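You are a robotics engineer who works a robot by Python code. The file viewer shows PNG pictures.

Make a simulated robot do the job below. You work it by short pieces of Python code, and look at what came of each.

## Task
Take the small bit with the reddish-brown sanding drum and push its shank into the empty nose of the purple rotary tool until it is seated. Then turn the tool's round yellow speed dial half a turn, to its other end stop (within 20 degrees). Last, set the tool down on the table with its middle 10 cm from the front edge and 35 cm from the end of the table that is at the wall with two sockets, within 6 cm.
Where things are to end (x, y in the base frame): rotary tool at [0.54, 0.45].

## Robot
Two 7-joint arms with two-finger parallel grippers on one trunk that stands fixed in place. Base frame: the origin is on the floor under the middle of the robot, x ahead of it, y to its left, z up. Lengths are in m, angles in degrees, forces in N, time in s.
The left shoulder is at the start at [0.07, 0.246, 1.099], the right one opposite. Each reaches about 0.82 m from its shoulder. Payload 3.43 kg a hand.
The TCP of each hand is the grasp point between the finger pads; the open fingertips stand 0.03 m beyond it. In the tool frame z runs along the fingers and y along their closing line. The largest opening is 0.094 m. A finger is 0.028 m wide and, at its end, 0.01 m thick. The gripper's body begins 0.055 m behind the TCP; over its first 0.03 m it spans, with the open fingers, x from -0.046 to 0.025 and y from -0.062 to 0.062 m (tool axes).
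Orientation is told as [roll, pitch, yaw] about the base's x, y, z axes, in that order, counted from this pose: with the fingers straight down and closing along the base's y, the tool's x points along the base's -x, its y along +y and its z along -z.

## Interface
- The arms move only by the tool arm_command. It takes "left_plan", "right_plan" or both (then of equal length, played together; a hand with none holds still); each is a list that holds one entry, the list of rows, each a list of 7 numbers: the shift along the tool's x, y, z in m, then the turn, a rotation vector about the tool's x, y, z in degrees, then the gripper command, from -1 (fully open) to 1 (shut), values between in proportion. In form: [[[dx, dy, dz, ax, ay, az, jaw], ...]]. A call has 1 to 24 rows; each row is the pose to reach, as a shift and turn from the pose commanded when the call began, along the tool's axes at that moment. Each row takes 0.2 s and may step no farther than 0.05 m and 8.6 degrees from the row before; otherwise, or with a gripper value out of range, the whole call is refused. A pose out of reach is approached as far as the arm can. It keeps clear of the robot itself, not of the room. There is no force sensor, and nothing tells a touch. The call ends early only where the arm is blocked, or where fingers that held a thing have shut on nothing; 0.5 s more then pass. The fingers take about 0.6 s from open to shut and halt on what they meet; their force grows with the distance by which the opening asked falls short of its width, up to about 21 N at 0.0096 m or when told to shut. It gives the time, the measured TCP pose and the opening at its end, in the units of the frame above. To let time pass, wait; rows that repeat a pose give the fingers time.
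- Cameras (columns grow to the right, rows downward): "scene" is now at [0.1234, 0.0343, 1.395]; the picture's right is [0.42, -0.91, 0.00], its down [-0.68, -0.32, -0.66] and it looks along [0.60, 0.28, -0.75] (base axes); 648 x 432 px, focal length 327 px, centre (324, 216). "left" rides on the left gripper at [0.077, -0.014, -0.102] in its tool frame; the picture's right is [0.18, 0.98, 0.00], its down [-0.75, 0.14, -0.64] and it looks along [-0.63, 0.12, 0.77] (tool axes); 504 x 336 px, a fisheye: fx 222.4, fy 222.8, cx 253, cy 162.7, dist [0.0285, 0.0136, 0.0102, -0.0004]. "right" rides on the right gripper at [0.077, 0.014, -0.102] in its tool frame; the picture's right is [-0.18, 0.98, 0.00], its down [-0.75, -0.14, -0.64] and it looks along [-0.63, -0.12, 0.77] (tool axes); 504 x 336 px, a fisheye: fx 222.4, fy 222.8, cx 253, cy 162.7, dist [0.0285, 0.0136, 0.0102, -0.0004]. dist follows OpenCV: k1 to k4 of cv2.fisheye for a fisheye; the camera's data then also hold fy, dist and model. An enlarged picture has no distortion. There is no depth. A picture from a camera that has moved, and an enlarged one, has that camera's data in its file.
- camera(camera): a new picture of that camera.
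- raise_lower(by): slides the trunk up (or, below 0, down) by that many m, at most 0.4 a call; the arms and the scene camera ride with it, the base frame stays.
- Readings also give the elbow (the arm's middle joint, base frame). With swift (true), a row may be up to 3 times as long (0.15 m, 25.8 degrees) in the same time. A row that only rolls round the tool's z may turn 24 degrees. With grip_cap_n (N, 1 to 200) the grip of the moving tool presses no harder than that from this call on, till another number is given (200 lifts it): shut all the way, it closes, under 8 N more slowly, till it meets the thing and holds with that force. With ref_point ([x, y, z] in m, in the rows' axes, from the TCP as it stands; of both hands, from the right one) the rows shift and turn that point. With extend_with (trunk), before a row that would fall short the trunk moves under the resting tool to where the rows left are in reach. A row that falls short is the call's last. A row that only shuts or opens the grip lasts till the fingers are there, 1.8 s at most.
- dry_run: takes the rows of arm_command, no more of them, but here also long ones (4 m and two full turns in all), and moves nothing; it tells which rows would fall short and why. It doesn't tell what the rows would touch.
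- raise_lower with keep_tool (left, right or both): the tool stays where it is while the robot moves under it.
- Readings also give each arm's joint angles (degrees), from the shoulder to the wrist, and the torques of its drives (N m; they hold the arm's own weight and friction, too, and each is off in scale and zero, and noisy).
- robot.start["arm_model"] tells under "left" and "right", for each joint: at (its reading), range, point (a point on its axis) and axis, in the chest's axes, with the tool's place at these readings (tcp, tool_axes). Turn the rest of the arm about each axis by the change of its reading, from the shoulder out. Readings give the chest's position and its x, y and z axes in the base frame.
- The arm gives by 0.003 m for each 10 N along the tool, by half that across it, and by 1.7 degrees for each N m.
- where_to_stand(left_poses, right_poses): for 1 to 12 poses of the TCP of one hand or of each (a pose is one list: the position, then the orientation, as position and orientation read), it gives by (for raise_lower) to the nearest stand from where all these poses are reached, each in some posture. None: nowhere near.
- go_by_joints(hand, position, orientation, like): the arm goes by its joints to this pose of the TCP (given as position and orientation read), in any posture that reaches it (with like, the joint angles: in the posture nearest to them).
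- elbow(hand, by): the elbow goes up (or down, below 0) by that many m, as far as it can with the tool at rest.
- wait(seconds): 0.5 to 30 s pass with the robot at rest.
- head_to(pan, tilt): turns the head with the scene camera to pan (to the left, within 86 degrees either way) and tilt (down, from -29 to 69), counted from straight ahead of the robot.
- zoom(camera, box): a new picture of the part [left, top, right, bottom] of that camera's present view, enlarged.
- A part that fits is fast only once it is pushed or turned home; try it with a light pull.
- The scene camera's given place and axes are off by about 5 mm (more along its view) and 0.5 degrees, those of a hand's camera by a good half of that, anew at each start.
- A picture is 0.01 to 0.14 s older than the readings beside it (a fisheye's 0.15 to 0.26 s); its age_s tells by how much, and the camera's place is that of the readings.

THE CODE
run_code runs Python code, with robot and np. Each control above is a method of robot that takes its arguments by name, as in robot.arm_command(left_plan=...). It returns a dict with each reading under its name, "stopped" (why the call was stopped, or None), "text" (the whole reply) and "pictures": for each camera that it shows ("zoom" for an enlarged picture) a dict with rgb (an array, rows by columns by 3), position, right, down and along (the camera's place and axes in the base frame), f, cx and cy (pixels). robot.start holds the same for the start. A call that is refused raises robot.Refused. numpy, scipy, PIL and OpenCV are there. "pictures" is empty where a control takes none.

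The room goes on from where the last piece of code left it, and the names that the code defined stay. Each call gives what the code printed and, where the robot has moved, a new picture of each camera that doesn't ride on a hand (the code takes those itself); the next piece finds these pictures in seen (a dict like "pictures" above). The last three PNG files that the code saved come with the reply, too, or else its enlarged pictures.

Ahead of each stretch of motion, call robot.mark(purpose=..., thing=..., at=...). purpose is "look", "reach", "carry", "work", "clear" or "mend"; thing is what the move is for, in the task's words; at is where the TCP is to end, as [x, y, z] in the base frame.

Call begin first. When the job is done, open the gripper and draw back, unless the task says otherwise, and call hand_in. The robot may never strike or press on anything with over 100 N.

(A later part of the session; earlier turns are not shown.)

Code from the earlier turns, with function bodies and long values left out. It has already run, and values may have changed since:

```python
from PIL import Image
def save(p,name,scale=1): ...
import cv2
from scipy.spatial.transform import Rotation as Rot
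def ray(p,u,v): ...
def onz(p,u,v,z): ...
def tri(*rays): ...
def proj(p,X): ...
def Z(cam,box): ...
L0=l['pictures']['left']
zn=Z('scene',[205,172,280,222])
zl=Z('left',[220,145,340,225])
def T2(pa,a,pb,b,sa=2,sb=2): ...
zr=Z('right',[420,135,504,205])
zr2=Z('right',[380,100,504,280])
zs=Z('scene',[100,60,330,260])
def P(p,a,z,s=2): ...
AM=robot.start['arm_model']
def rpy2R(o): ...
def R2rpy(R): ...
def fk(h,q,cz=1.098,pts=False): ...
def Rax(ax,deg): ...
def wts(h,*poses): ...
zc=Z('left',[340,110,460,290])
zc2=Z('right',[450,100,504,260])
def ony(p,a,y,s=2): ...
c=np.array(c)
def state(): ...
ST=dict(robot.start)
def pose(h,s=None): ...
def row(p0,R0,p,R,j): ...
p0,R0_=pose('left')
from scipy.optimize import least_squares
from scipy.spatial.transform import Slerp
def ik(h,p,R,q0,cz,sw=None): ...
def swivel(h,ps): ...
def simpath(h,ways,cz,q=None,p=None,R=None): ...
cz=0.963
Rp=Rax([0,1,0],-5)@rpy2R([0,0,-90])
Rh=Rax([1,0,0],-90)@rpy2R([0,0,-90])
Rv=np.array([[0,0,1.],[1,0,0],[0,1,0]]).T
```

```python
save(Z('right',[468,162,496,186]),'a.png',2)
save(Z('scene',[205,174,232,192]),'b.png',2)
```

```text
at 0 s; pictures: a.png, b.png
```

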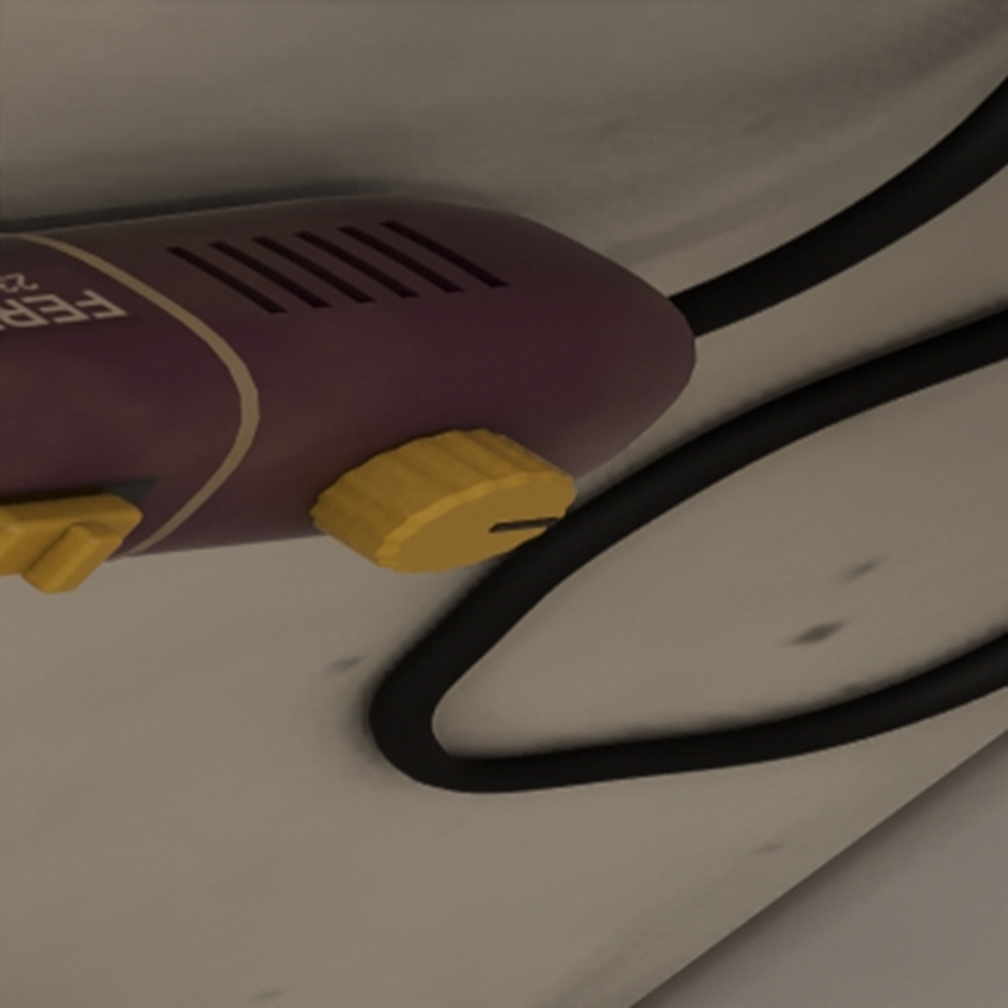

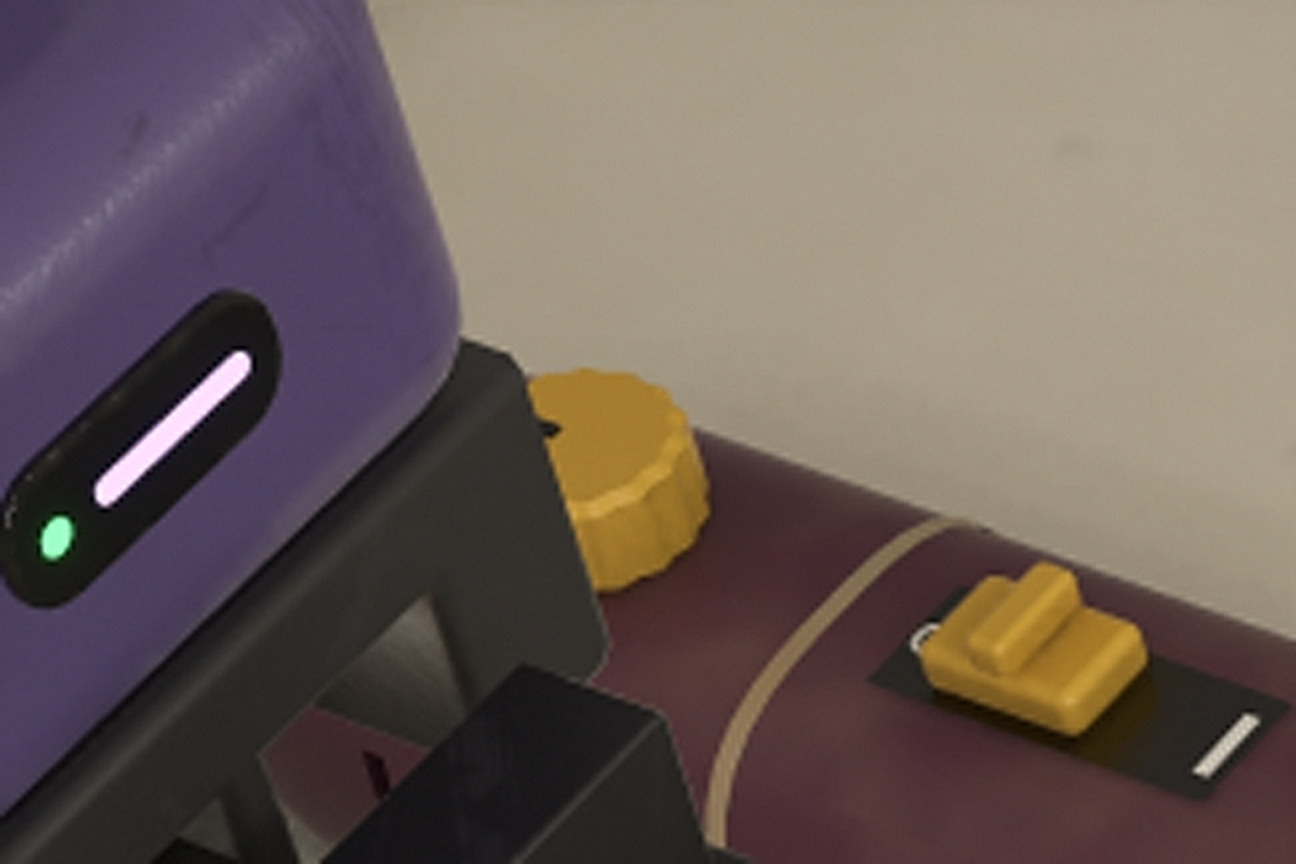

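```python
from scipy.ndimage import gaussian_filter1d
JAW={'left':-1.,'right':-1.}
def jaw(w): return float(np.clip(1-2*w/0.094,-1,1))
def upd(r):
    global ST
    ST={**ST,**{k:v for k,v in r.items() if k!='pictures'}}
    return r
def show(r=None):
    for h in ('left','right'):
        print(h,ST[h+'_position'],ST[h+'_orientation'],'open',ST[h+'_opening'],'q',ST[h+'_joint angles'],'tq',ST[h+'_joint torques'],'elb',ST[h+'_elbow'])
    print('clock',ST['clock'],'chest',ST['chest position'],'stopped',ST.get('stopped'))
def dense(h,ways,smooth=0.06,vl=0.04,va=7.5):
    p,R=pose(h);P_=[p];Rs=[R];J=[JAW[h]];T=[0]
    for w in ways:
        p1=np.array(w[0],float);R1=w[1] if w[1] is not None else Rs[-1];j=w[2] if len(w)>2 and w[2] is not None else J[-1]
        k=w[3] if len(w)>3 else 1
        T.append(T[-1]+k*max(np.linalg.norm(p1-P_[-1])/vl,np.degrees(Rot.from_matrix(Rs[-1].T@R1).magnitude())/va,0.3))
        P_.append(p1);Rs.append(R1);J.append(j)
    t=np.linspace(0,T[-1],401);P_=np.array(P_)
    X=np.stack([np.interp(t,T,P_[:,i]) for i in range(3)],1)
    Q=Slerp(T,Rot.from_matrix(np.array(Rs)))(t).as_quat()
    for i in range(1,len(Q)):
        if Q[i]@Q[i-1]<0:Q[i]*=-1
    A=np.c_[X,Q]
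    if smooth and len(ways)>1:
        E=np.r_[2*A[0]-A[:0:-1],A,2*A[-1]-A[-2::-1]];A=gaussian_filter1d(E,smooth*400,axis=0)[400:801]
    return A,np.interp(t,T,J),T[-1]
def mkrows(h,A,J,n):
    p0,R0=pose(h);v=np.ones(n)
    if n>=3: v[0]=.55;v[-1]=.45
    if n>=8: v[-2]=.8
    s=np.cumsum(v)/v.sum()*400;rows=[]
    for x in s:
        a=np.array([np.interp(x,np.arange(401),A[:,i]) for i in range(7)])
        rows.append(row(p0,R0,a[:3],Rot.from_quat(a[3:]).as_matrix(),np.interp(x,np.arange(401),J)))
    return rows
def go(left=None,right=None,n=None,dry=False,smooth=0.05,**kw):
    D={h:dense(h,w,smooth) for h,w in (('left',left),('right',right)) if w}
    n=n or int(np.ceil(max(d[2] for d in D.values())+1))
    plans={h+'_plan':[mkrows(h,d[0],d[1],n)] for h,d in D.items()}
    if dry:
        print(n,robot.dry_run(**plans)['text']);return plans
    r=upd(robot.arm_command(**plans,**kw))
    for h in D: JAW[h]=plans[h+'_plan'][0][-1][6]
    show();return r
def C(cam):
    p=robot.camera(camera=cam)['pictures'][cam];return p
Rp=Rax([0,1,0],-5)@rpy2R([0,0,-91])
axis_pt=np.array([0.598,0.556,0.763])
pre=axis_pt-0.085*Rp[:,2]
robot.mark(purpose='reach',thing='rotary tool',at=[float(x) for x in axis_pt-0.015*Rp[:,2]])
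upd(robot.raise_lower(by=-0.13));show()
go(left=[(pre,Rp)],dry=True);
```

```text
left [0.3704, 0.3995, 0.8508] [0.0, 0.0, 0.0] open 0.0938 q [165.4, -7.1, -32.0, 124.5, 33.4, -56.1, -27.7] tq [13.15, -3.02, -2.61, -5.98, -0.06, -0.02, -0.11] elb [0.1671, 0.2249, 1.2416]
right [0.2915, 0.0349, 0.8453] [0.0, 0.0, 0.0] open 0.0943 q [133.6, 11.4, 71.7, 120.4, 104.6, 76.3, -107.9] tq [10.07, 4.15, 6.61, -4.07, -0.01, -0.1, 0.0] elb [0.2838, -0.2742, 1.1633]
clock 2.1 chest [-0.0007, 0.0002, 0.9689] stopped None
14 every row is in reach
at 2 s; pictures: scene
```

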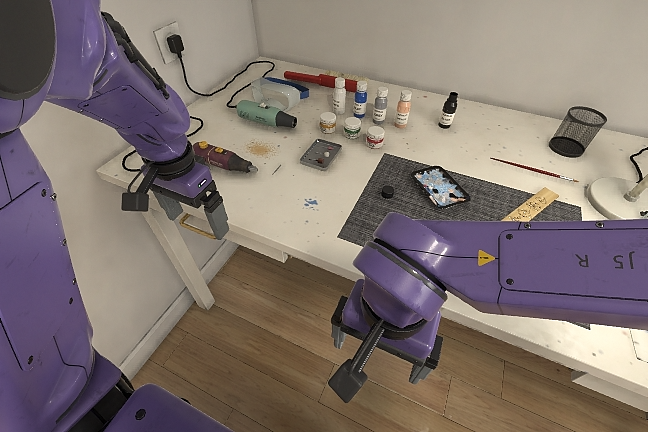

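```python
zn1=Z('scene',[185,130,284,196]); zt1=Z('scene',[294,136,348,172]); zsp1=Z('scene',[236,130,290,166]); zblue1=Z('scene',[284,186,338,222])
L1=C('left')
save(zn1,'a.png',2)
go(left=[(pre,Rp)])
L2=C('left'); save(L2,'b.png',2)
zl2=Z('left',[150,30,350,230]); save(zl2,'c.png',2)
```

```text
left [0.5916, 0.5573, 0.8456] [5.0, 0.2, -91.2] open 0.0938 q [127.1, 31.1, -8.4, 47.0, 15.2, -83.8, -95.1] tq [25.12, -8.59, 1.4, -7.72, -0.11, 0.09, -0.1] elb [0.2856, 0.3971, 1.0914]
right [0.2909, 0.0351, 0.8446] [0.0, 0.0, 0.0] open 0.0943 q [133.5, 11.4, 71.6, 120.4, 104.6, 76.3, -107.9] tq [9.88, 4.07, 6.73, -4.38, 0.08, -0.03, -0.06] elb [0.2858, -0.2759, 1.1585]
clock 5.5 chest [-0.0005, 0.0003, 0.9687] stopped None
at 6 s; pictures: scene, a.png, b.png, c.png
```

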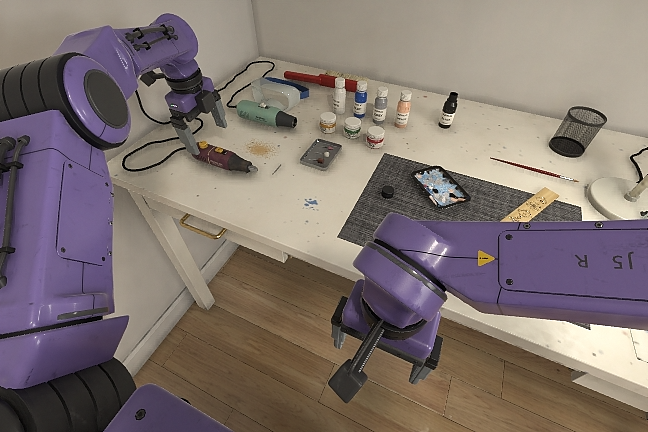

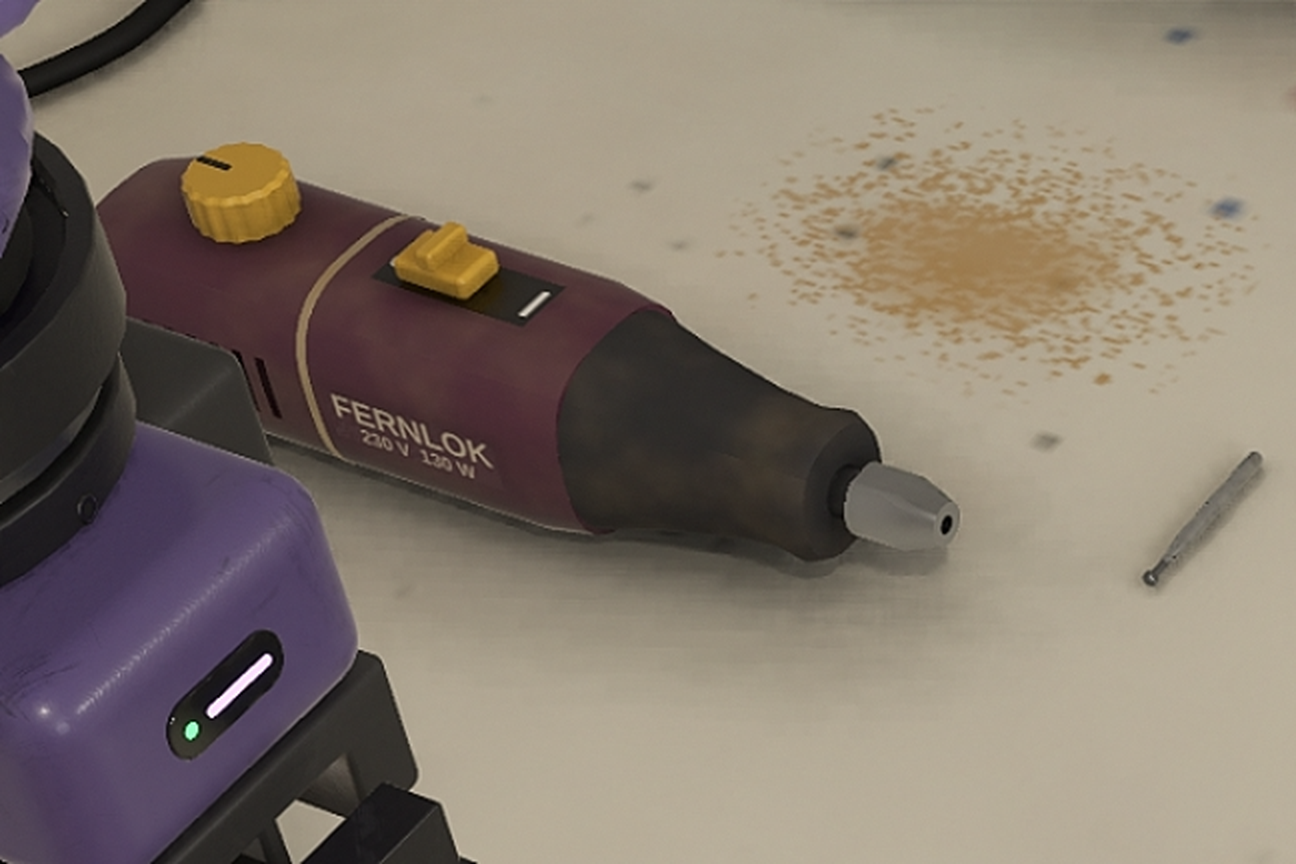

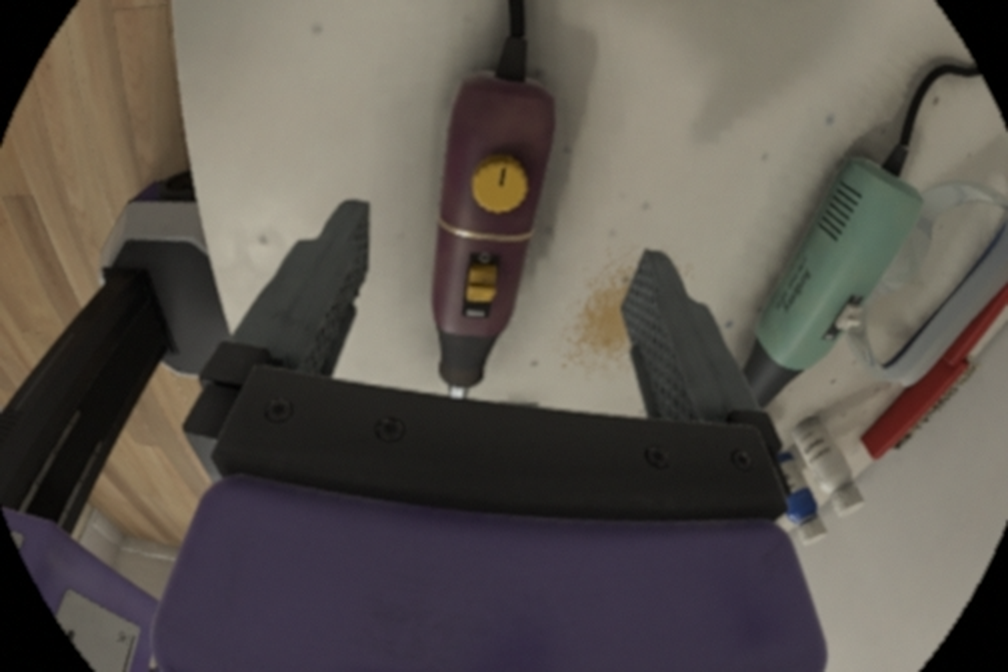

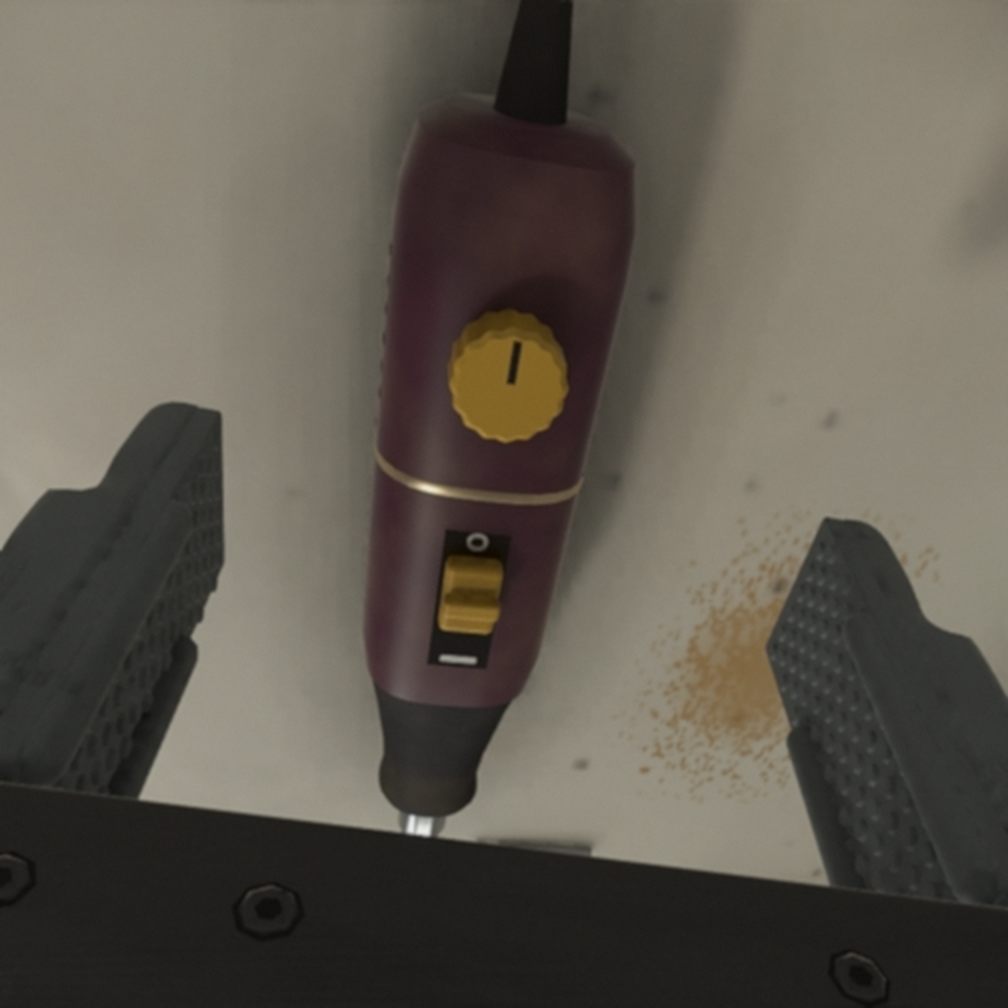

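```python
OBS=[]
def ob(name,*lst):
    for cam,p,a in lst: OBS.append((name,cam,p,np.array([(a[0]+.5)/2-.5,(a[1]+.5)/2-.5])))
s_,l_,r_='scene','left','right'
ob('t_spot',(s_,zn,(1141,490)),(l_,zl,(229,511)),(s_,zn1,(1046,440)),(l_,zl2,(581,764)))
ob('t_spot2',(s_,zn,(900,213)),(l_,zl,(447,633)),(s_,zn1,(847,233)),(l_,zl2,(779,585)),(r_,zr,(207,613)))
ob('t_spot3',(s_,zn,(654,152)),(l_,zl,(603,643)),(s_,zn1,(640,186)),(l_,zl2,(829,420)),(r_,zr,(358,665)))
ob('t_spot4',(s_,zn,(701,231)),(l_,zl,(555,607)),(s_,zn1,(679,245)),(l_,zl2,(751,484)))
ob('t_orange',(s_,zn,(1207,408)),(l_,zl,(216,562)),(s_,zn1,(1103,379)),(l_,zl2,(644,770)))
ob('I',(s_,zn,(546,358)),(l_,zl,(551,542)),(s_,zn1,(534,304)),(l_,zl2,(458,660)),(r_,zr,(428,545)))
ob('ptr',(s_,zn,(185,189)),(l_,zl,(817,606)),(s_,zn1,(229,167)),(l_,zl2,(511,384)),(r_,zr,(664,540)))
ob('nose',(s_,zn,(1031,623)),(s_,zn1,(947,524)),(r_,zr,(128,532)),(l_,zl,(211,436)))
ob('burr',(s_,zn,(1268,673)),(l_,zl,(97,426)),(s_,zn1,(1150,577)))
ob('t_s1',(l_,zl,(695,56)),(r_,zr,(535,212)),(l_,L2,(264,240)))
ob('t_s2',(l_,zl,(557,177)),(r_,zr,(394,315)))
FING=[(l_,zl2,pose('left'),sx,sy,np.array(a)/2-.25) for sx,sy,a in [(1,-1,(221,412)),(1,1,(827,519)),(-1,-1,(224,560)),(-1,1,(768,650))]]
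CAL={c:np.zeros(6) for c in (s_,l_,r_)}
def cor(cam,p,e=None):
    e=CAL[cam] if e is None else e
    M=np.array([p['right'],p['down'],p['along']]).T;M2=M@Rot.from_rotvec(e[3:]).as_matrix()
    return {**p,'position':np.array(p['position'])+M@e[:3],'right':M2[:,0],'down':M2[:,1],'along':M2[:,2]}
def bundle():
    names=sorted({o[0] for o in OBS});X0=[tri(*[ray(cor(o[1],o[2]),*o[3]) for o in OBS if o[0]==n])[0] for n in names]
    def f(x):
        E={s_:x[:6],l_:x[6:12],r_:x[12:18]};tz,w,L=x[18:21];X=dict(zip(names,x[21:].reshape(-1,3)));r=[]
        for n,c,p,a in OBS:
            d=np.linalg.norm(X[n]-p['position'])
            r+=list((proj(cor(c,p,E[c]),X[n])-a)/np.sqrt(.6**2+(0.0004*p['f']/d)**2+(0.0006*p['f'])**2))
        for c,p,(tp,tR),sx,sy,a in FING: r+=list((proj(cor(c,p,E[c]),tp+tR@[sx*w,sy*.047,L])-a)/1.5)
        for n in names:
            if n.startswith('t_'): r.append((X[n][2]-tz)/.0002)
        r+=list(E[s_]/np.array([.004,.004,.007,.007,.007,.007]))
        for c in (l_,r_): r+=list(E[c]/np.array([.0025,.0025,.004,.004,.004,.004]))
        r.append((L-.03)/.002)
        return np.array(r)
    s=least_squares(f,np.r_[CAL[s_],CAL[l_],CAL[r_],.742,.012,.03,np.ravel(X0)],x_scale=.001)
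    x=s.x;CAL.update({s_:x[:6],l_:x[6:12],r_:x[12:18]});sd=np.sqrt(np.diag(np.linalg.inv(s.jac.T@s.jac)))
    print('rms',np.sqrt(np.mean(s.fun**2)),'max',abs(s.fun).max(),CAL,x[18:21],sd[18:21])
    return dict(zip(names,x[21:].reshape(-1,3)))
PT=bundle();print(PT)
q=cor(l_,zl2)
for n,a,z in [('ringL',(376,452),.765),('ringR',(583,482),.765),('rear',(533,115),.768),('collet',(422,820),.765),('frontL',(365,635),.765),('frontR',(540,660),.765),('rearL',(400,190),.765),('rearR',(634,230),.765),('dial',(509,390),PT['ptr'][2]),('dialL',(452,388),PT['ptr'][2]),('dialR',(568,392),PT['ptr'][2])]: print(n,P(q,a,z))
```

```text
rms 3.6956811672680367 max 30.627691460331214 {'scene': array([-0.0029,  0.0085,  0.0013,  0.0098,  0.0017, -0.0008]), 'left': array([ 0.0012, -0.0031,  0.0025,  0.0025, -0.0061,  0.0024]), 'right': array([ 0.0105,  0.0141,  0.0007,  0.034 , -0.0127, -0.0187])} [0.7439 0.0133 0.0323] [0.0017 0.0003 0.0015]
{'I': array([0.5907, 0.5096, 0.7843]), 'burr': array([0.6122, 0.3989, 0.7441]), 'nose': array([0.5907, 0.4265, 0.7628]), 'ptr': array([0.592 , 0.5758, 0.7923]), 't_orange': array([0.659 , 0.4378, 0.7438]), 't_s1': array([0.4768, 0.5153, 0.7438]), 't_s2': array([0.5133, 0.4938, 0.7438]), 't_spot': array([0.6385, 0.4381, 0.7438]), 't_spot2': array([0.6771, 0.5085, 0.7433]), 't_spot3': array([0.6765, 0.557 , 0.7449]), 't_spot4': array([0.6607, 0.5373, 0.7437])}
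ringL [0.5703 0.5462 0.765 ]
ringR [0.6144 0.5445 0.765 ]
rear [0.5919 0.6105 0.768 ]
collet [0.5901 0.434  0.765 ]
frontL [0.5706 0.4987 0.765 ]
frontR [0.6137 0.4951 0.765 ]
rearL [0.5714 0.5956 0.765 ]
rearR [0.6134 0.5951 0.765 ]
dial [0.5918 0.5739 0.7923]
dialL [0.5822 0.573  0.7923]
dialR [0.6018 0.5748 0.7923]
at 6 s; pictures: none, as the robot has not moved
```

```python
print(proj(zr,[0.6787,0.5589,0.742])*2,proj(zr,[0.666,0.54,0.742])*2)
OBS[:]=[o for o in OBS if not(o[0]=='t_spot3' and o[1]==r_)]
CAL={c:np.zeros(6) for c in (s_,l_,r_)}
PT=bundle();print(PT)
for n,c,p,a in OBS: print(n,c,(proj(cor(c,p),PT[n])-a).round(1),end='; ')
q=cor(l_,zl2)
for n,a,z in [('ringL',(376,452),.765),('ringR',(583,482),.765),('rear',(533,115),.768),('collet',(422,820),.765),('frontL',(365,635),.765),('frontR',(540,660),.765),('rearL',(400,190),.765),('rearR',(634,230),.765),('dial',(509,390),PT['ptr'][2]),('dialL',(452,388),PT['ptr'][2]),('dialR',(568,392),PT['ptr'][2])]: print(n,P(q,a,z))
```

```text
[324.4151 583.7459] [292.4968 569.7125]
rms 0.30729861275851805 max 0.8875145133205251 {'scene': array([-0.0033, -0.0013, -0.0015,  0.0025,  0.0008, -0.002 ]), 'left': array([ 0.0006, -0.0014,  0.0013, -0.0009, -0.0033, -0.001 ]), 'right': array([ 0.0008, -0.0012, -0.0003,  0.0003,  0.0017, -0.0034])} [0.7479 0.0132 0.0289] [0.0017 0.0003 0.0015]
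{'I': array([0.5905, 0.5104, 0.7903]), 'burr': array([0.6119, 0.3999, 0.7491]), 'nose': array([0.5912, 0.4271, 0.7682]), 'ptr': array([0.5909, 0.576 , 0.7995]), 't_orange': array([0.6589, 0.4388, 0.7479]), 't_s1': array([0.4777, 0.5154, 0.7479]), 't_s2': array([0.5147, 0.4947, 0.7479]), 't_spot': array([0.6385, 0.4392, 0.7479]), 't_spot2': array([0.6774, 0.5099, 0.7478]), 't_spot3': array([0.6729, 0.5561, 0.7479]), 't_spot4': array([0.66  , 0.5377, 0.7479])}
t_spot scene [0.1 0.3]; t_spot left [-0.1  0.3]; t_spot scene [-0.6  0.6]; t_spot left [0.2 0.1]; t_spot2 scene [-0.   0.6]; t_spot2 left [-0.6  0.5]; t_spot2 scene [-0.7 -0.2]; t_spot2 left [-0.  0.]; t_spot2 right [ 0.2 -0. ]; t_spot3 scene [ 0.5 -0.1]; t_spot3 left [0.2 0.2]; t_spot3 scene [ 0.2 -0.1]; t_spot3 left [-0.2 -0.1]; t_spot4 scene [ 0.7 -0.4]; t_spot4 left [ 0.3 -0. ]; t_spot4 scene [-0.2 -0.2]; t_spot4 left [-0.2  0.1]; t_orange scene [0.4 1. ]; t_orange left [-0.4 -0.3]; t_orange scene [-0.3  0.6]; t_orange left [ 0.5 -0.6]; I scene [ 0.1 -0. ]; I left [-0.1  0.2]; I scene [-0.3 -0.6]; I left [-0.1 -0. ]; I right [-0.1 -0.3]; ptr scene [0.4 0. ]; ptr left [-0.1  0.1]; ptr scene [-0.1 -0.1]; ptr left [-0.1 -0.1]; ptr right [ 0.  -0.1]; nose scene [ 0.5 -0.6]; nose scene [-0.2 -0.3]; nose right [-0.   0.4]; nose left [ 0.1 -0.9]; burr scene [ 0.  -0.8]; burr left [-0.1 -0.1]; burr scene [-0.1  0.4]; t_s1 left [0.6 0.1]; t_s1 right [-0.2  0.1]; t_s1 left [-0.2  0.3]; t_s2 left [-0.3  0.2]; t_s2 right [ 0.2 -0.1]; ringL [0.5701 0.5438 0.765 ]
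ringR [0.6148 0.5422 0.765 ]
rear [0.5917 0.609  0.768 ]
collet [0.5907 0.4297 0.765 ]
frontL [0.5706 0.4956 0.765 ]
frontR [0.6143 0.492  0.765 ]
rearL [0.571  0.5939 0.765 ]
rearR [0.6135 0.5935 0.765 ]
dial [0.5908 0.5749 0.7995]
dialL [0.5816 0.5741 0.7995]
dialR [0.6005 0.5758 0.7995]
at 6 s; pictures: none, as the robot has not moved
```

```python
Rp=Rax([0,1,0],-5)@rpy2R([0,0,-90])
axis_pt=np.array([0.5918,0.550,0.770])
g=axis_pt-0.018*Rp[:,2]
robot.mark(purpose='reach',thing='rotary tool',at=[float(x) for x in g])
go(left=[(g-0.03*Rp[:,2],Rp,jaw(.07)),(g,Rp,jaw(.066))],n=4)
def grip(h,j,**kw):
    r=upd(robot.arm_command(**{h+'_plan':[[[0,0,0,0,0,0,float(j)]]]},**kw));JAW[h]=j;show();return r
grip('left',1)
L3=C('left'); save(L3,'a.png',2)
zl3=Z('left',[150,30,350,230]); save(zl3,'b.png',2)
G3=pose('left')
save(Z('scene',[170,110,290,190]),'c.png',2)
```

```text
left [0.5897, 0.5486, 0.7878] [4.7, 0.1, -89.6] open 0.0668 q [123.6, 31.1, -8.2, 51.8, 12.8, -74.0, -96.9] tq [24.3, -7.25, 1.67, -7.79, -0.09, 0.11, -0.11] elb [0.295, 0.398, 1.0836]
right [0.291, 0.0353, 0.8445] [0.0, 0.0, 0.0] open 0.0943 q [133.5, 11.3, 71.6, 120.4, 104.6, 76.3, -107.9] tq [10.29, 4.8, 6.85, -4.16, 0.13, -0.04, -0.02] elb [0.2858, -0.2759, 1.1585]
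clock 6.8 chest [-0.0004, 0.0004, 0.9687] stopped None
left [0.5894, 0.5488, 0.7876] [5.2, -0.2, -89.7] open 0.042 q [123.9, 31.3, -8.2, 52.1, 12.8, -73.6, -97.1] tq [23.33, -7.98, 1.38, -7.09, 0.06, -0.25, -0.03] elb [0.2907, 0.4022, 1.0818]
right [0.2911, 0.0353, 0.8444] [0.0, 0.0, 0.0] open 0.0943 q [133.5, 11.3, 71.6, 120.4, 104.6, 76.3, -107.9] tq [10.29, 4.48, 6.87, -4.09, 0.09, -0.02, -0.02] elb [0.2858, -0.2759, 1.1585]
clock 7.7 chest [-0.0003, 0.0004, 0.9687] stopped None
at 8 s; pictures: scene, a.png, b.png, c.png
```

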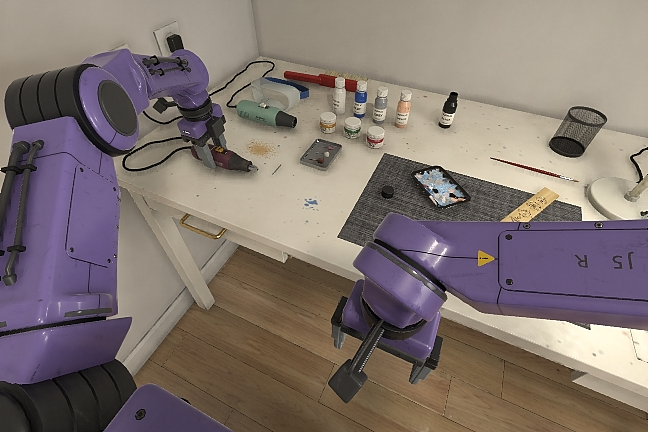

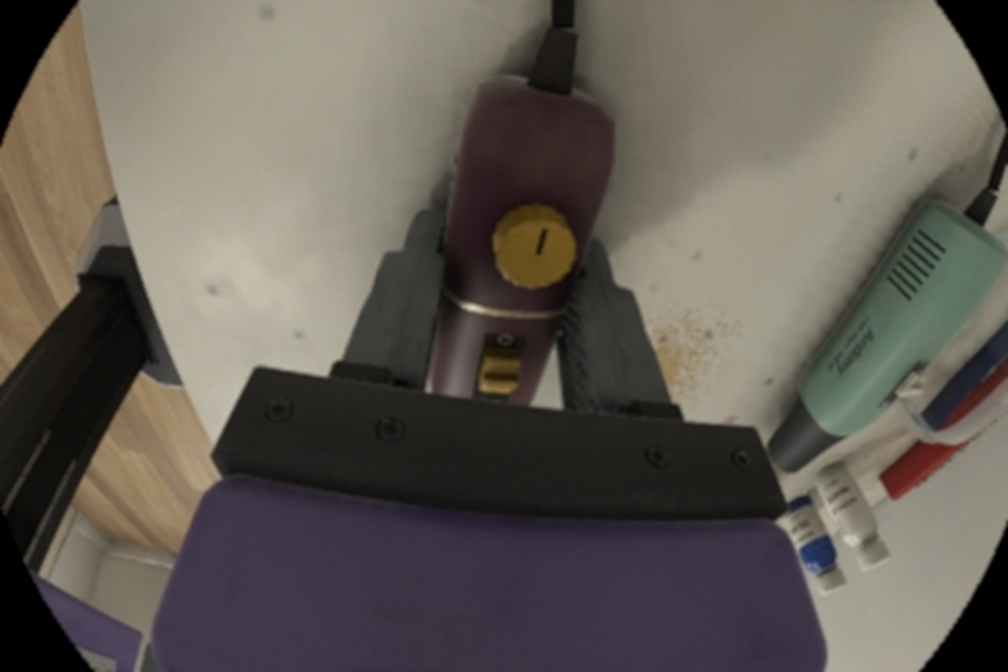

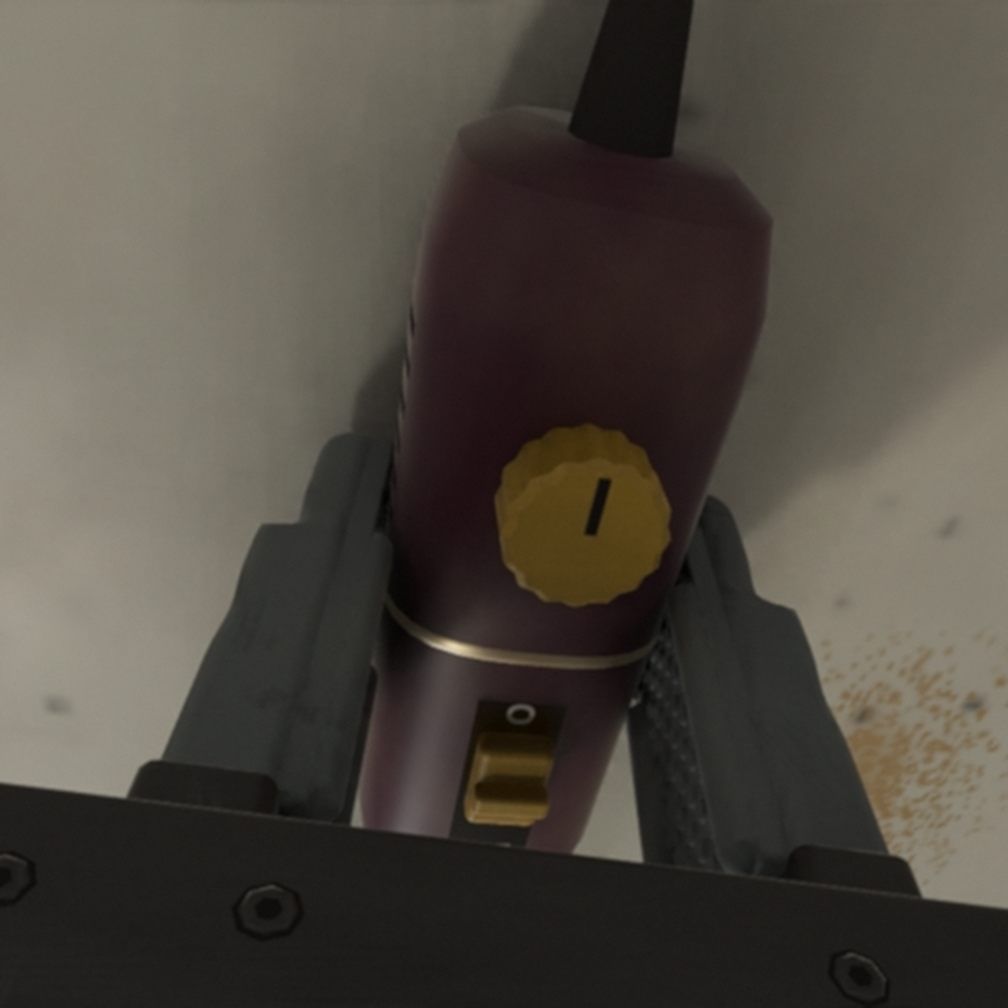

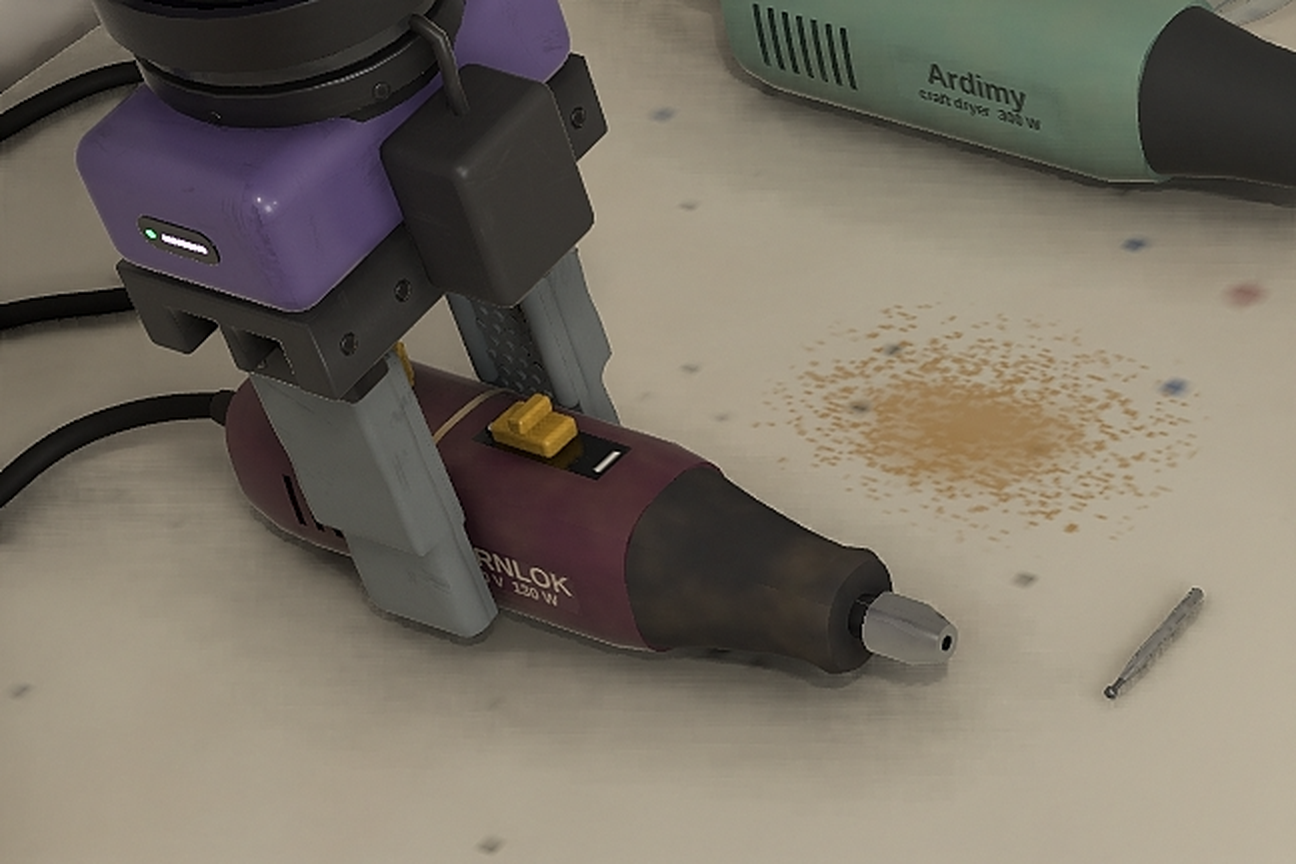

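```python
Rx=Rax([1,0,0],-90)
VX,VY,VZ=0.49,0.175,0.975
Rh5=Rx@Rp
hand=np.array([VX,VY,VZ-0.036])-0.018*Rh5[:,2]
vise=np.array([VX,VY-0.014,VZ])
pl,_=pose('left')
wl=[(pl+[-0.005,-0.005,0.05],Rp,None,1.5),(hand+[0,0.065,0],Rh5)]
wr=[(vise,Rv,jaw(.075))]
go(left=wl,right=wr,dry=True);
```

```text
17 every row is in reach
at 8 s; pictures: scene
```

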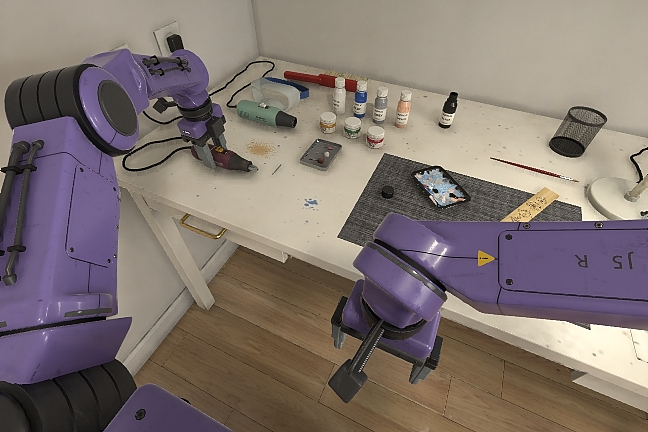

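```python
robot.mark(purpose='carry',thing='rotary tool',at=[float(x) for x in hand])
go(left=wl,right=wr,n=19)
R4=C('right'); save(R4,'a.png',2)
L4=C('left'); save(L4,'b.png',2)
```

```text
left [0.489, 0.2578, 0.9393] [-33.0, -89.8, -52.3] open 0.042 q [148.5, 61.9, 11.0, 99.3, 55.3, -85.8, -91.7] tq [20.81, -11.0, 13.12, -2.43, 1.86, -0.09, -0.05] elb [0.1653, 0.4994, 1.0764]
right [0.4891, 0.1605, 0.9741] [9.6, 89.8, -80.4] open 0.0758 q [79.5, 22.1, 103.0, 93.4, 140.2, 26.4, -71.2] tq [16.68, 0.38, 10.08, 1.84, 0.36, -0.37, -0.02] elb [0.3451, -0.3277, 0.9278]
clock 12.8 chest [0.001, 0.0009, 0.9687] stopped None
at 13 s; pictures: scene, a.png, b.png
```

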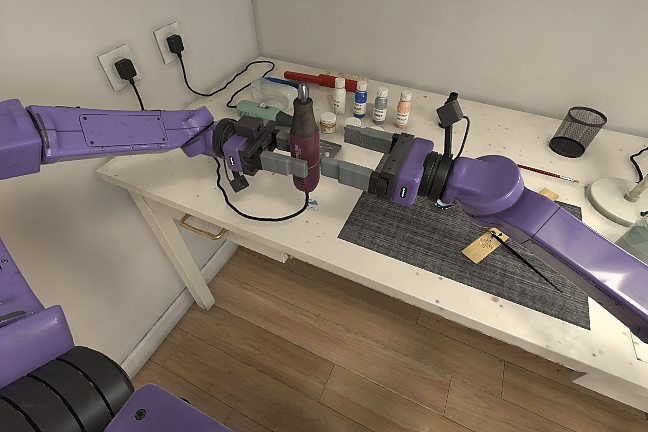

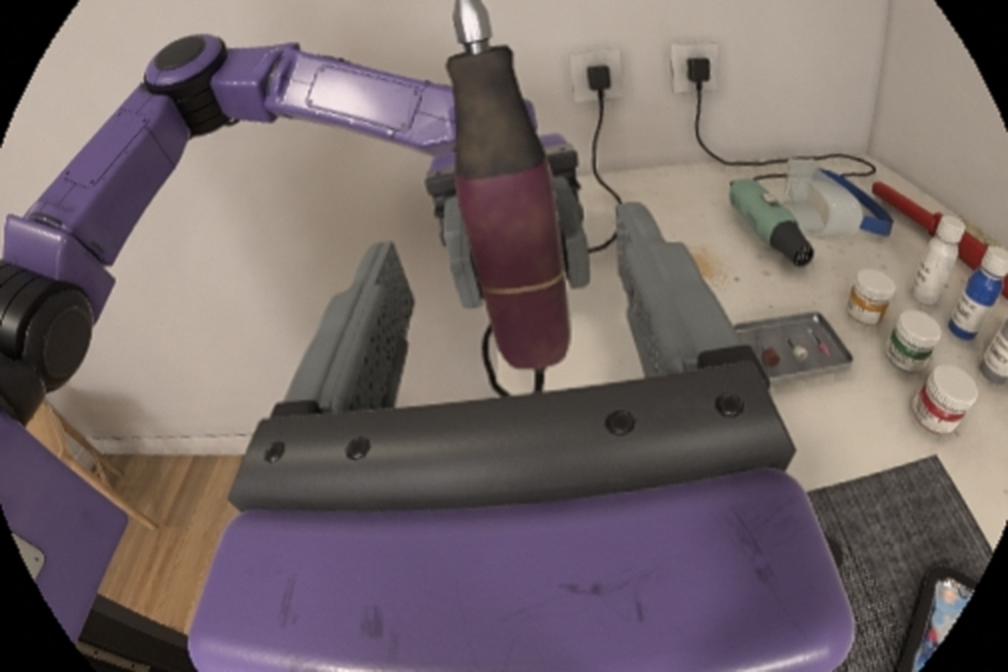

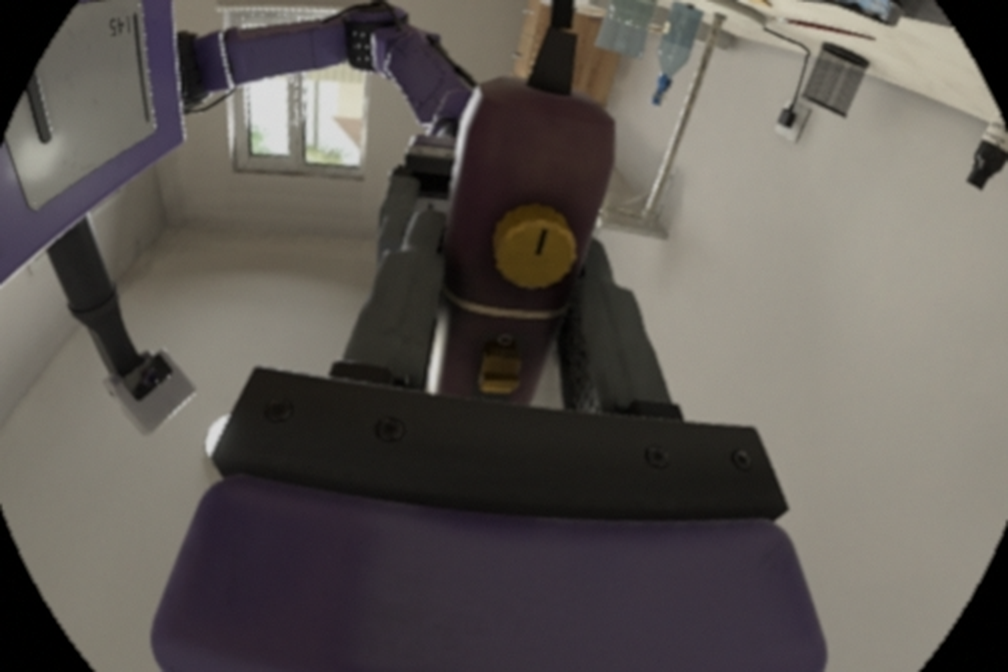

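```python
def overlay(cam,p,pts,name,s=2):
    im=cv2.resize(np.ascontiguousarray(p['rgb']).astype(np.uint8),None,fx=s,fy=s,interpolation=cv2.INTER_CUBIC)
    for X in pts:
        u=(proj(cor(cam,p),X)+.5)*s-.5;cv2.drawMarker(im,(int(round(u[0])),int(round(u[1]))),(0,255,0),cv2.MARKER_CROSS,9,1)
    Image.fromarray(im).save(name)
pl,Rl=pose('left');pr,Rr=pose('right')
def moved(X): return pl+Rl@G3[1].T@(np.array(X)-G3[0])
pts=[moved(X) for X in [PT['nose'],[.5915,.545,.748],[.57,.545,.77],[.613,.545,.77],PT['ptr']]]+[pr+Rr@[sx*.0132,sy*.038,.029] for sx in(1,-1) for sy in (1,-1)]
print(pts)
zs4=Z('scene',[240,70,435,200]);overlay(s_,zs4,pts,'a.png')
overlay(r_,R4,pts,'b.png')
zr4=Z('right',[365,145,435,205]);save(zr4,'c.png',2)
```

```text
[array([0.4902, 0.2376, 1.0609]), array([0.4907, 0.2182, 0.9429]), array([0.4694, 0.2403, 0.9429]), array([0.5124, 0.24  , 0.9431]), array([0.4907, 0.2699, 0.9122]), array([0.5271, 0.1895, 0.9872]), array([0.4511, 0.1895, 0.9872]), array([0.5271, 0.1895, 0.9608]), array([0.4511, 0.1895, 0.9608])]
at 13 s; pictures: a.png, b.png, c.png
```

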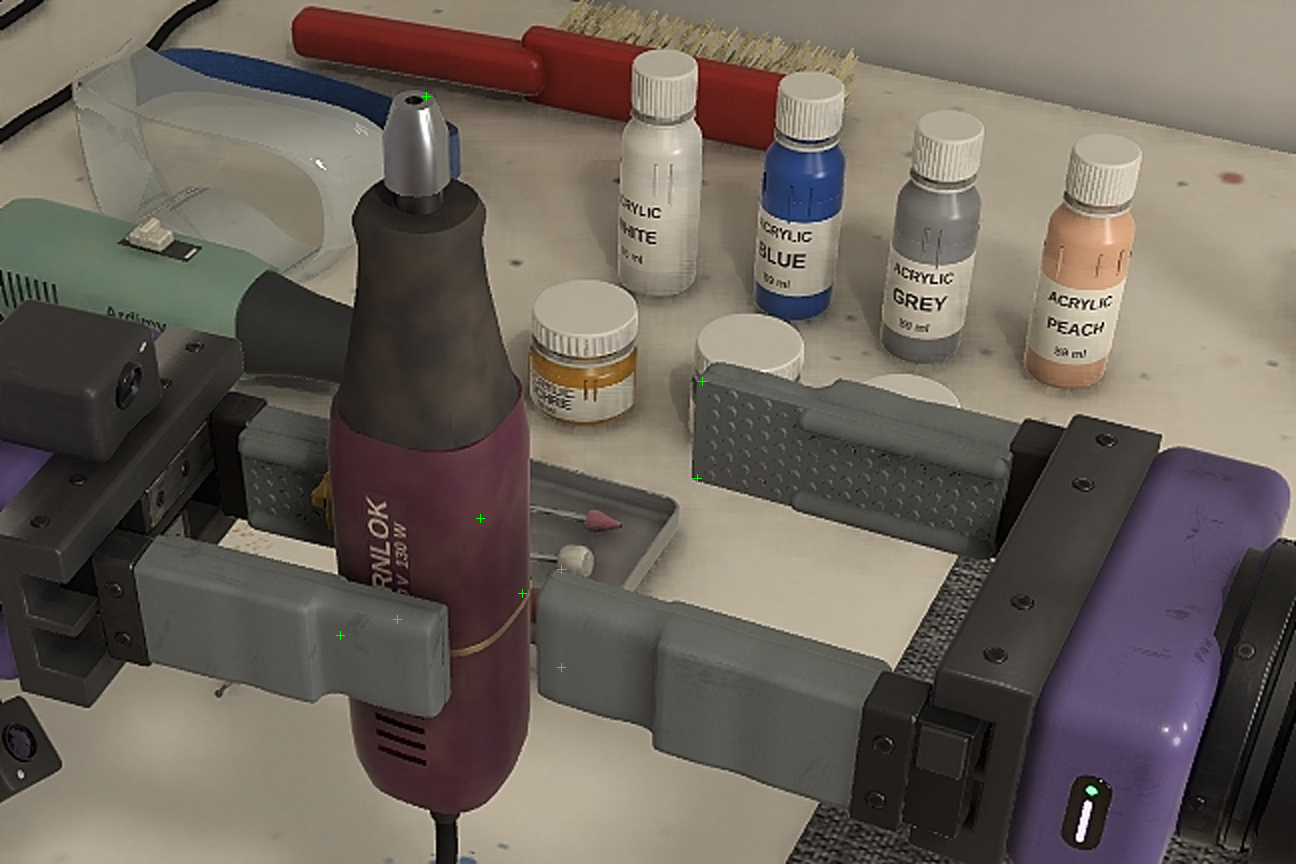

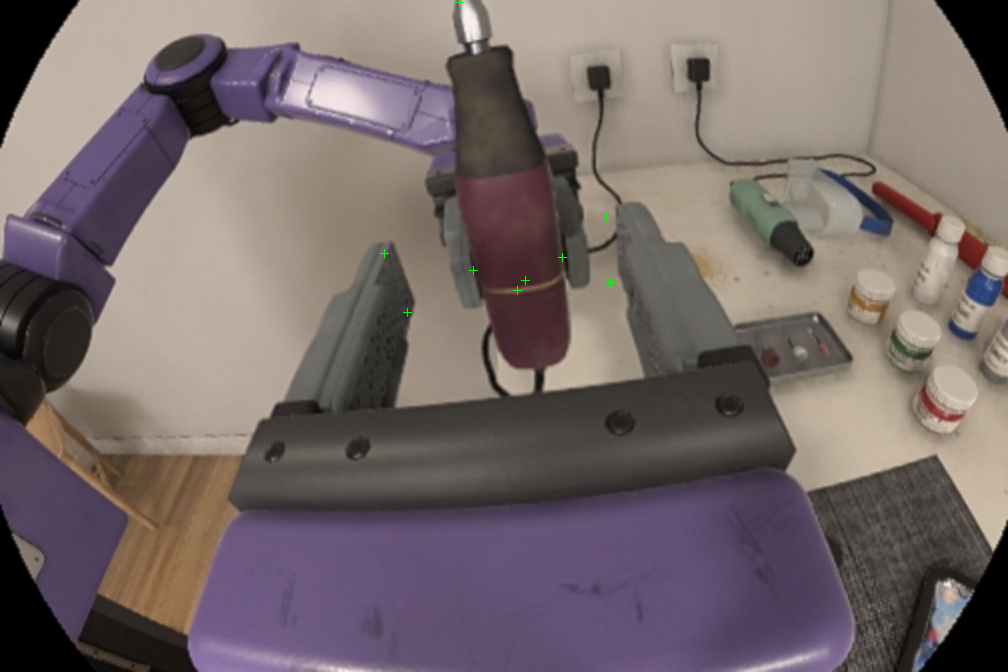

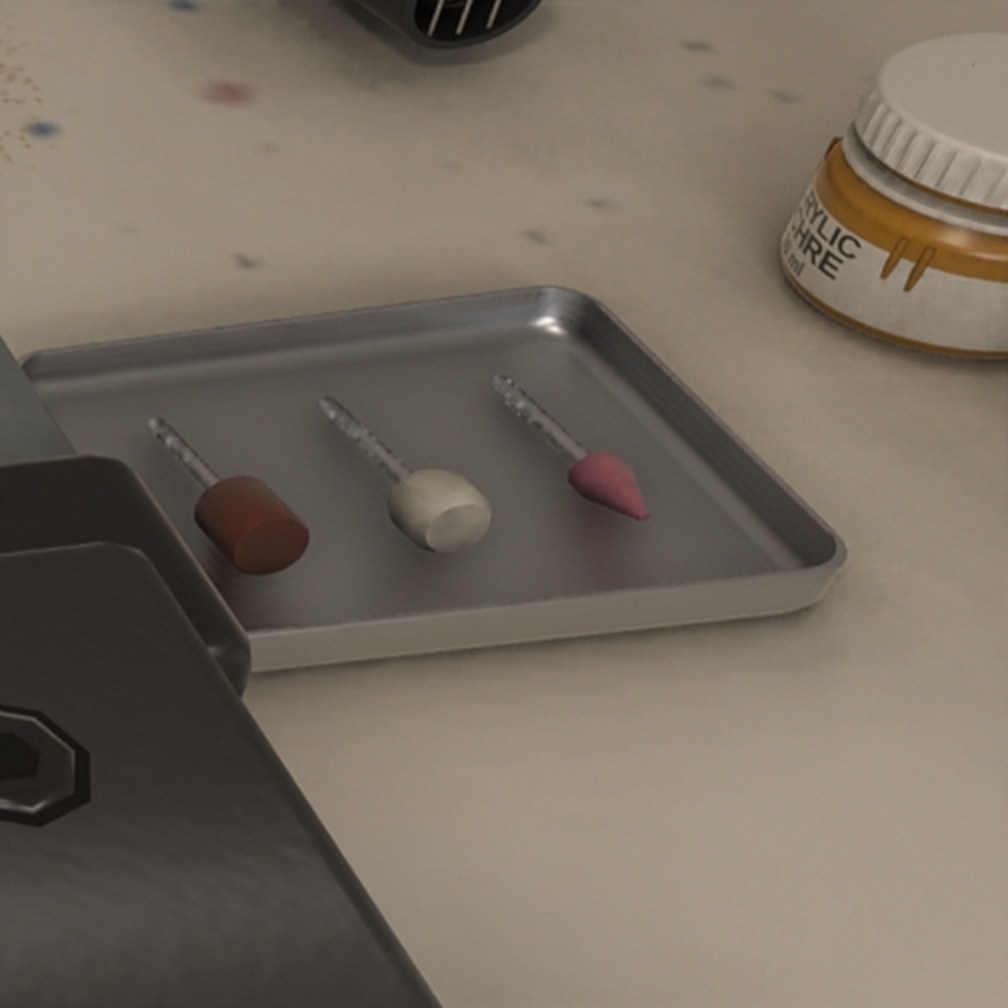

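```python
pl,Rl=pose('left')
t=pl+[-0.0012,-0.066,-0.001]
robot.mark(purpose='carry',thing='rotary tool',at=[float(x) for x in t])
go(left=[(t,Rh5)],n=4)
grip('right',1)
zs5=Z('scene',[270,80,465,210]);save(zs5,'a.png',2)
R5=C('right'); save(R5,'b.png',2)
```

```text
left [0.4873, 0.192, 0.9375] [71.7, -89.9, -156.6] open 0.042 q [145.4, 56.6, 15.4, 106.4, 58.8, -74.8, -101.5] tq [20.09, -8.82, 13.24, -2.39, 1.73, -0.39, -0.05] elb [0.1886, 0.4824, 1.0876]
right [0.4891, 0.1606, 0.9742] [9.3, 89.9, -80.9] open 0.0758 q [79.7, 22.1, 103.0, 93.4, 140.2, 26.4, -71.0] tq [16.13, 0.24, 10.48, 1.49, 0.42, -0.29, -0.05] elb [0.3451, -0.3277, 0.9278]
clock 14.1 chest [-0.0007, 0.0007, 0.9685] stopped None
left [0.4878, 0.1918, 0.9375] [-82.0, -89.8, -2.6] open 0.042 q [145.4, 56.6, 15.4, 106.5, 58.9, -74.6, -101.5] tq [20.33, -9.25, 13.02, -1.93, 1.44, -1.16, -0.09] elb [0.1886, 0.4824, 1.0876]
right [0.4887, 0.1605, 0.9741] [-26.2, 89.7, -116.0] open 0.0421 q [79.7, 22.1, 103.0, 93.4, 140.2, 26.4, -70.9] tq [15.79, 1.19, 10.72, 0.18, 0.27, -0.71, -0.03] elb [0.3451, -0.3277, 0.9278]
clock 15.1 chest [-0.0007, 0.0006, 0.9685] stopped None
at 15 s; pictures: scene, a.png, b.png
```

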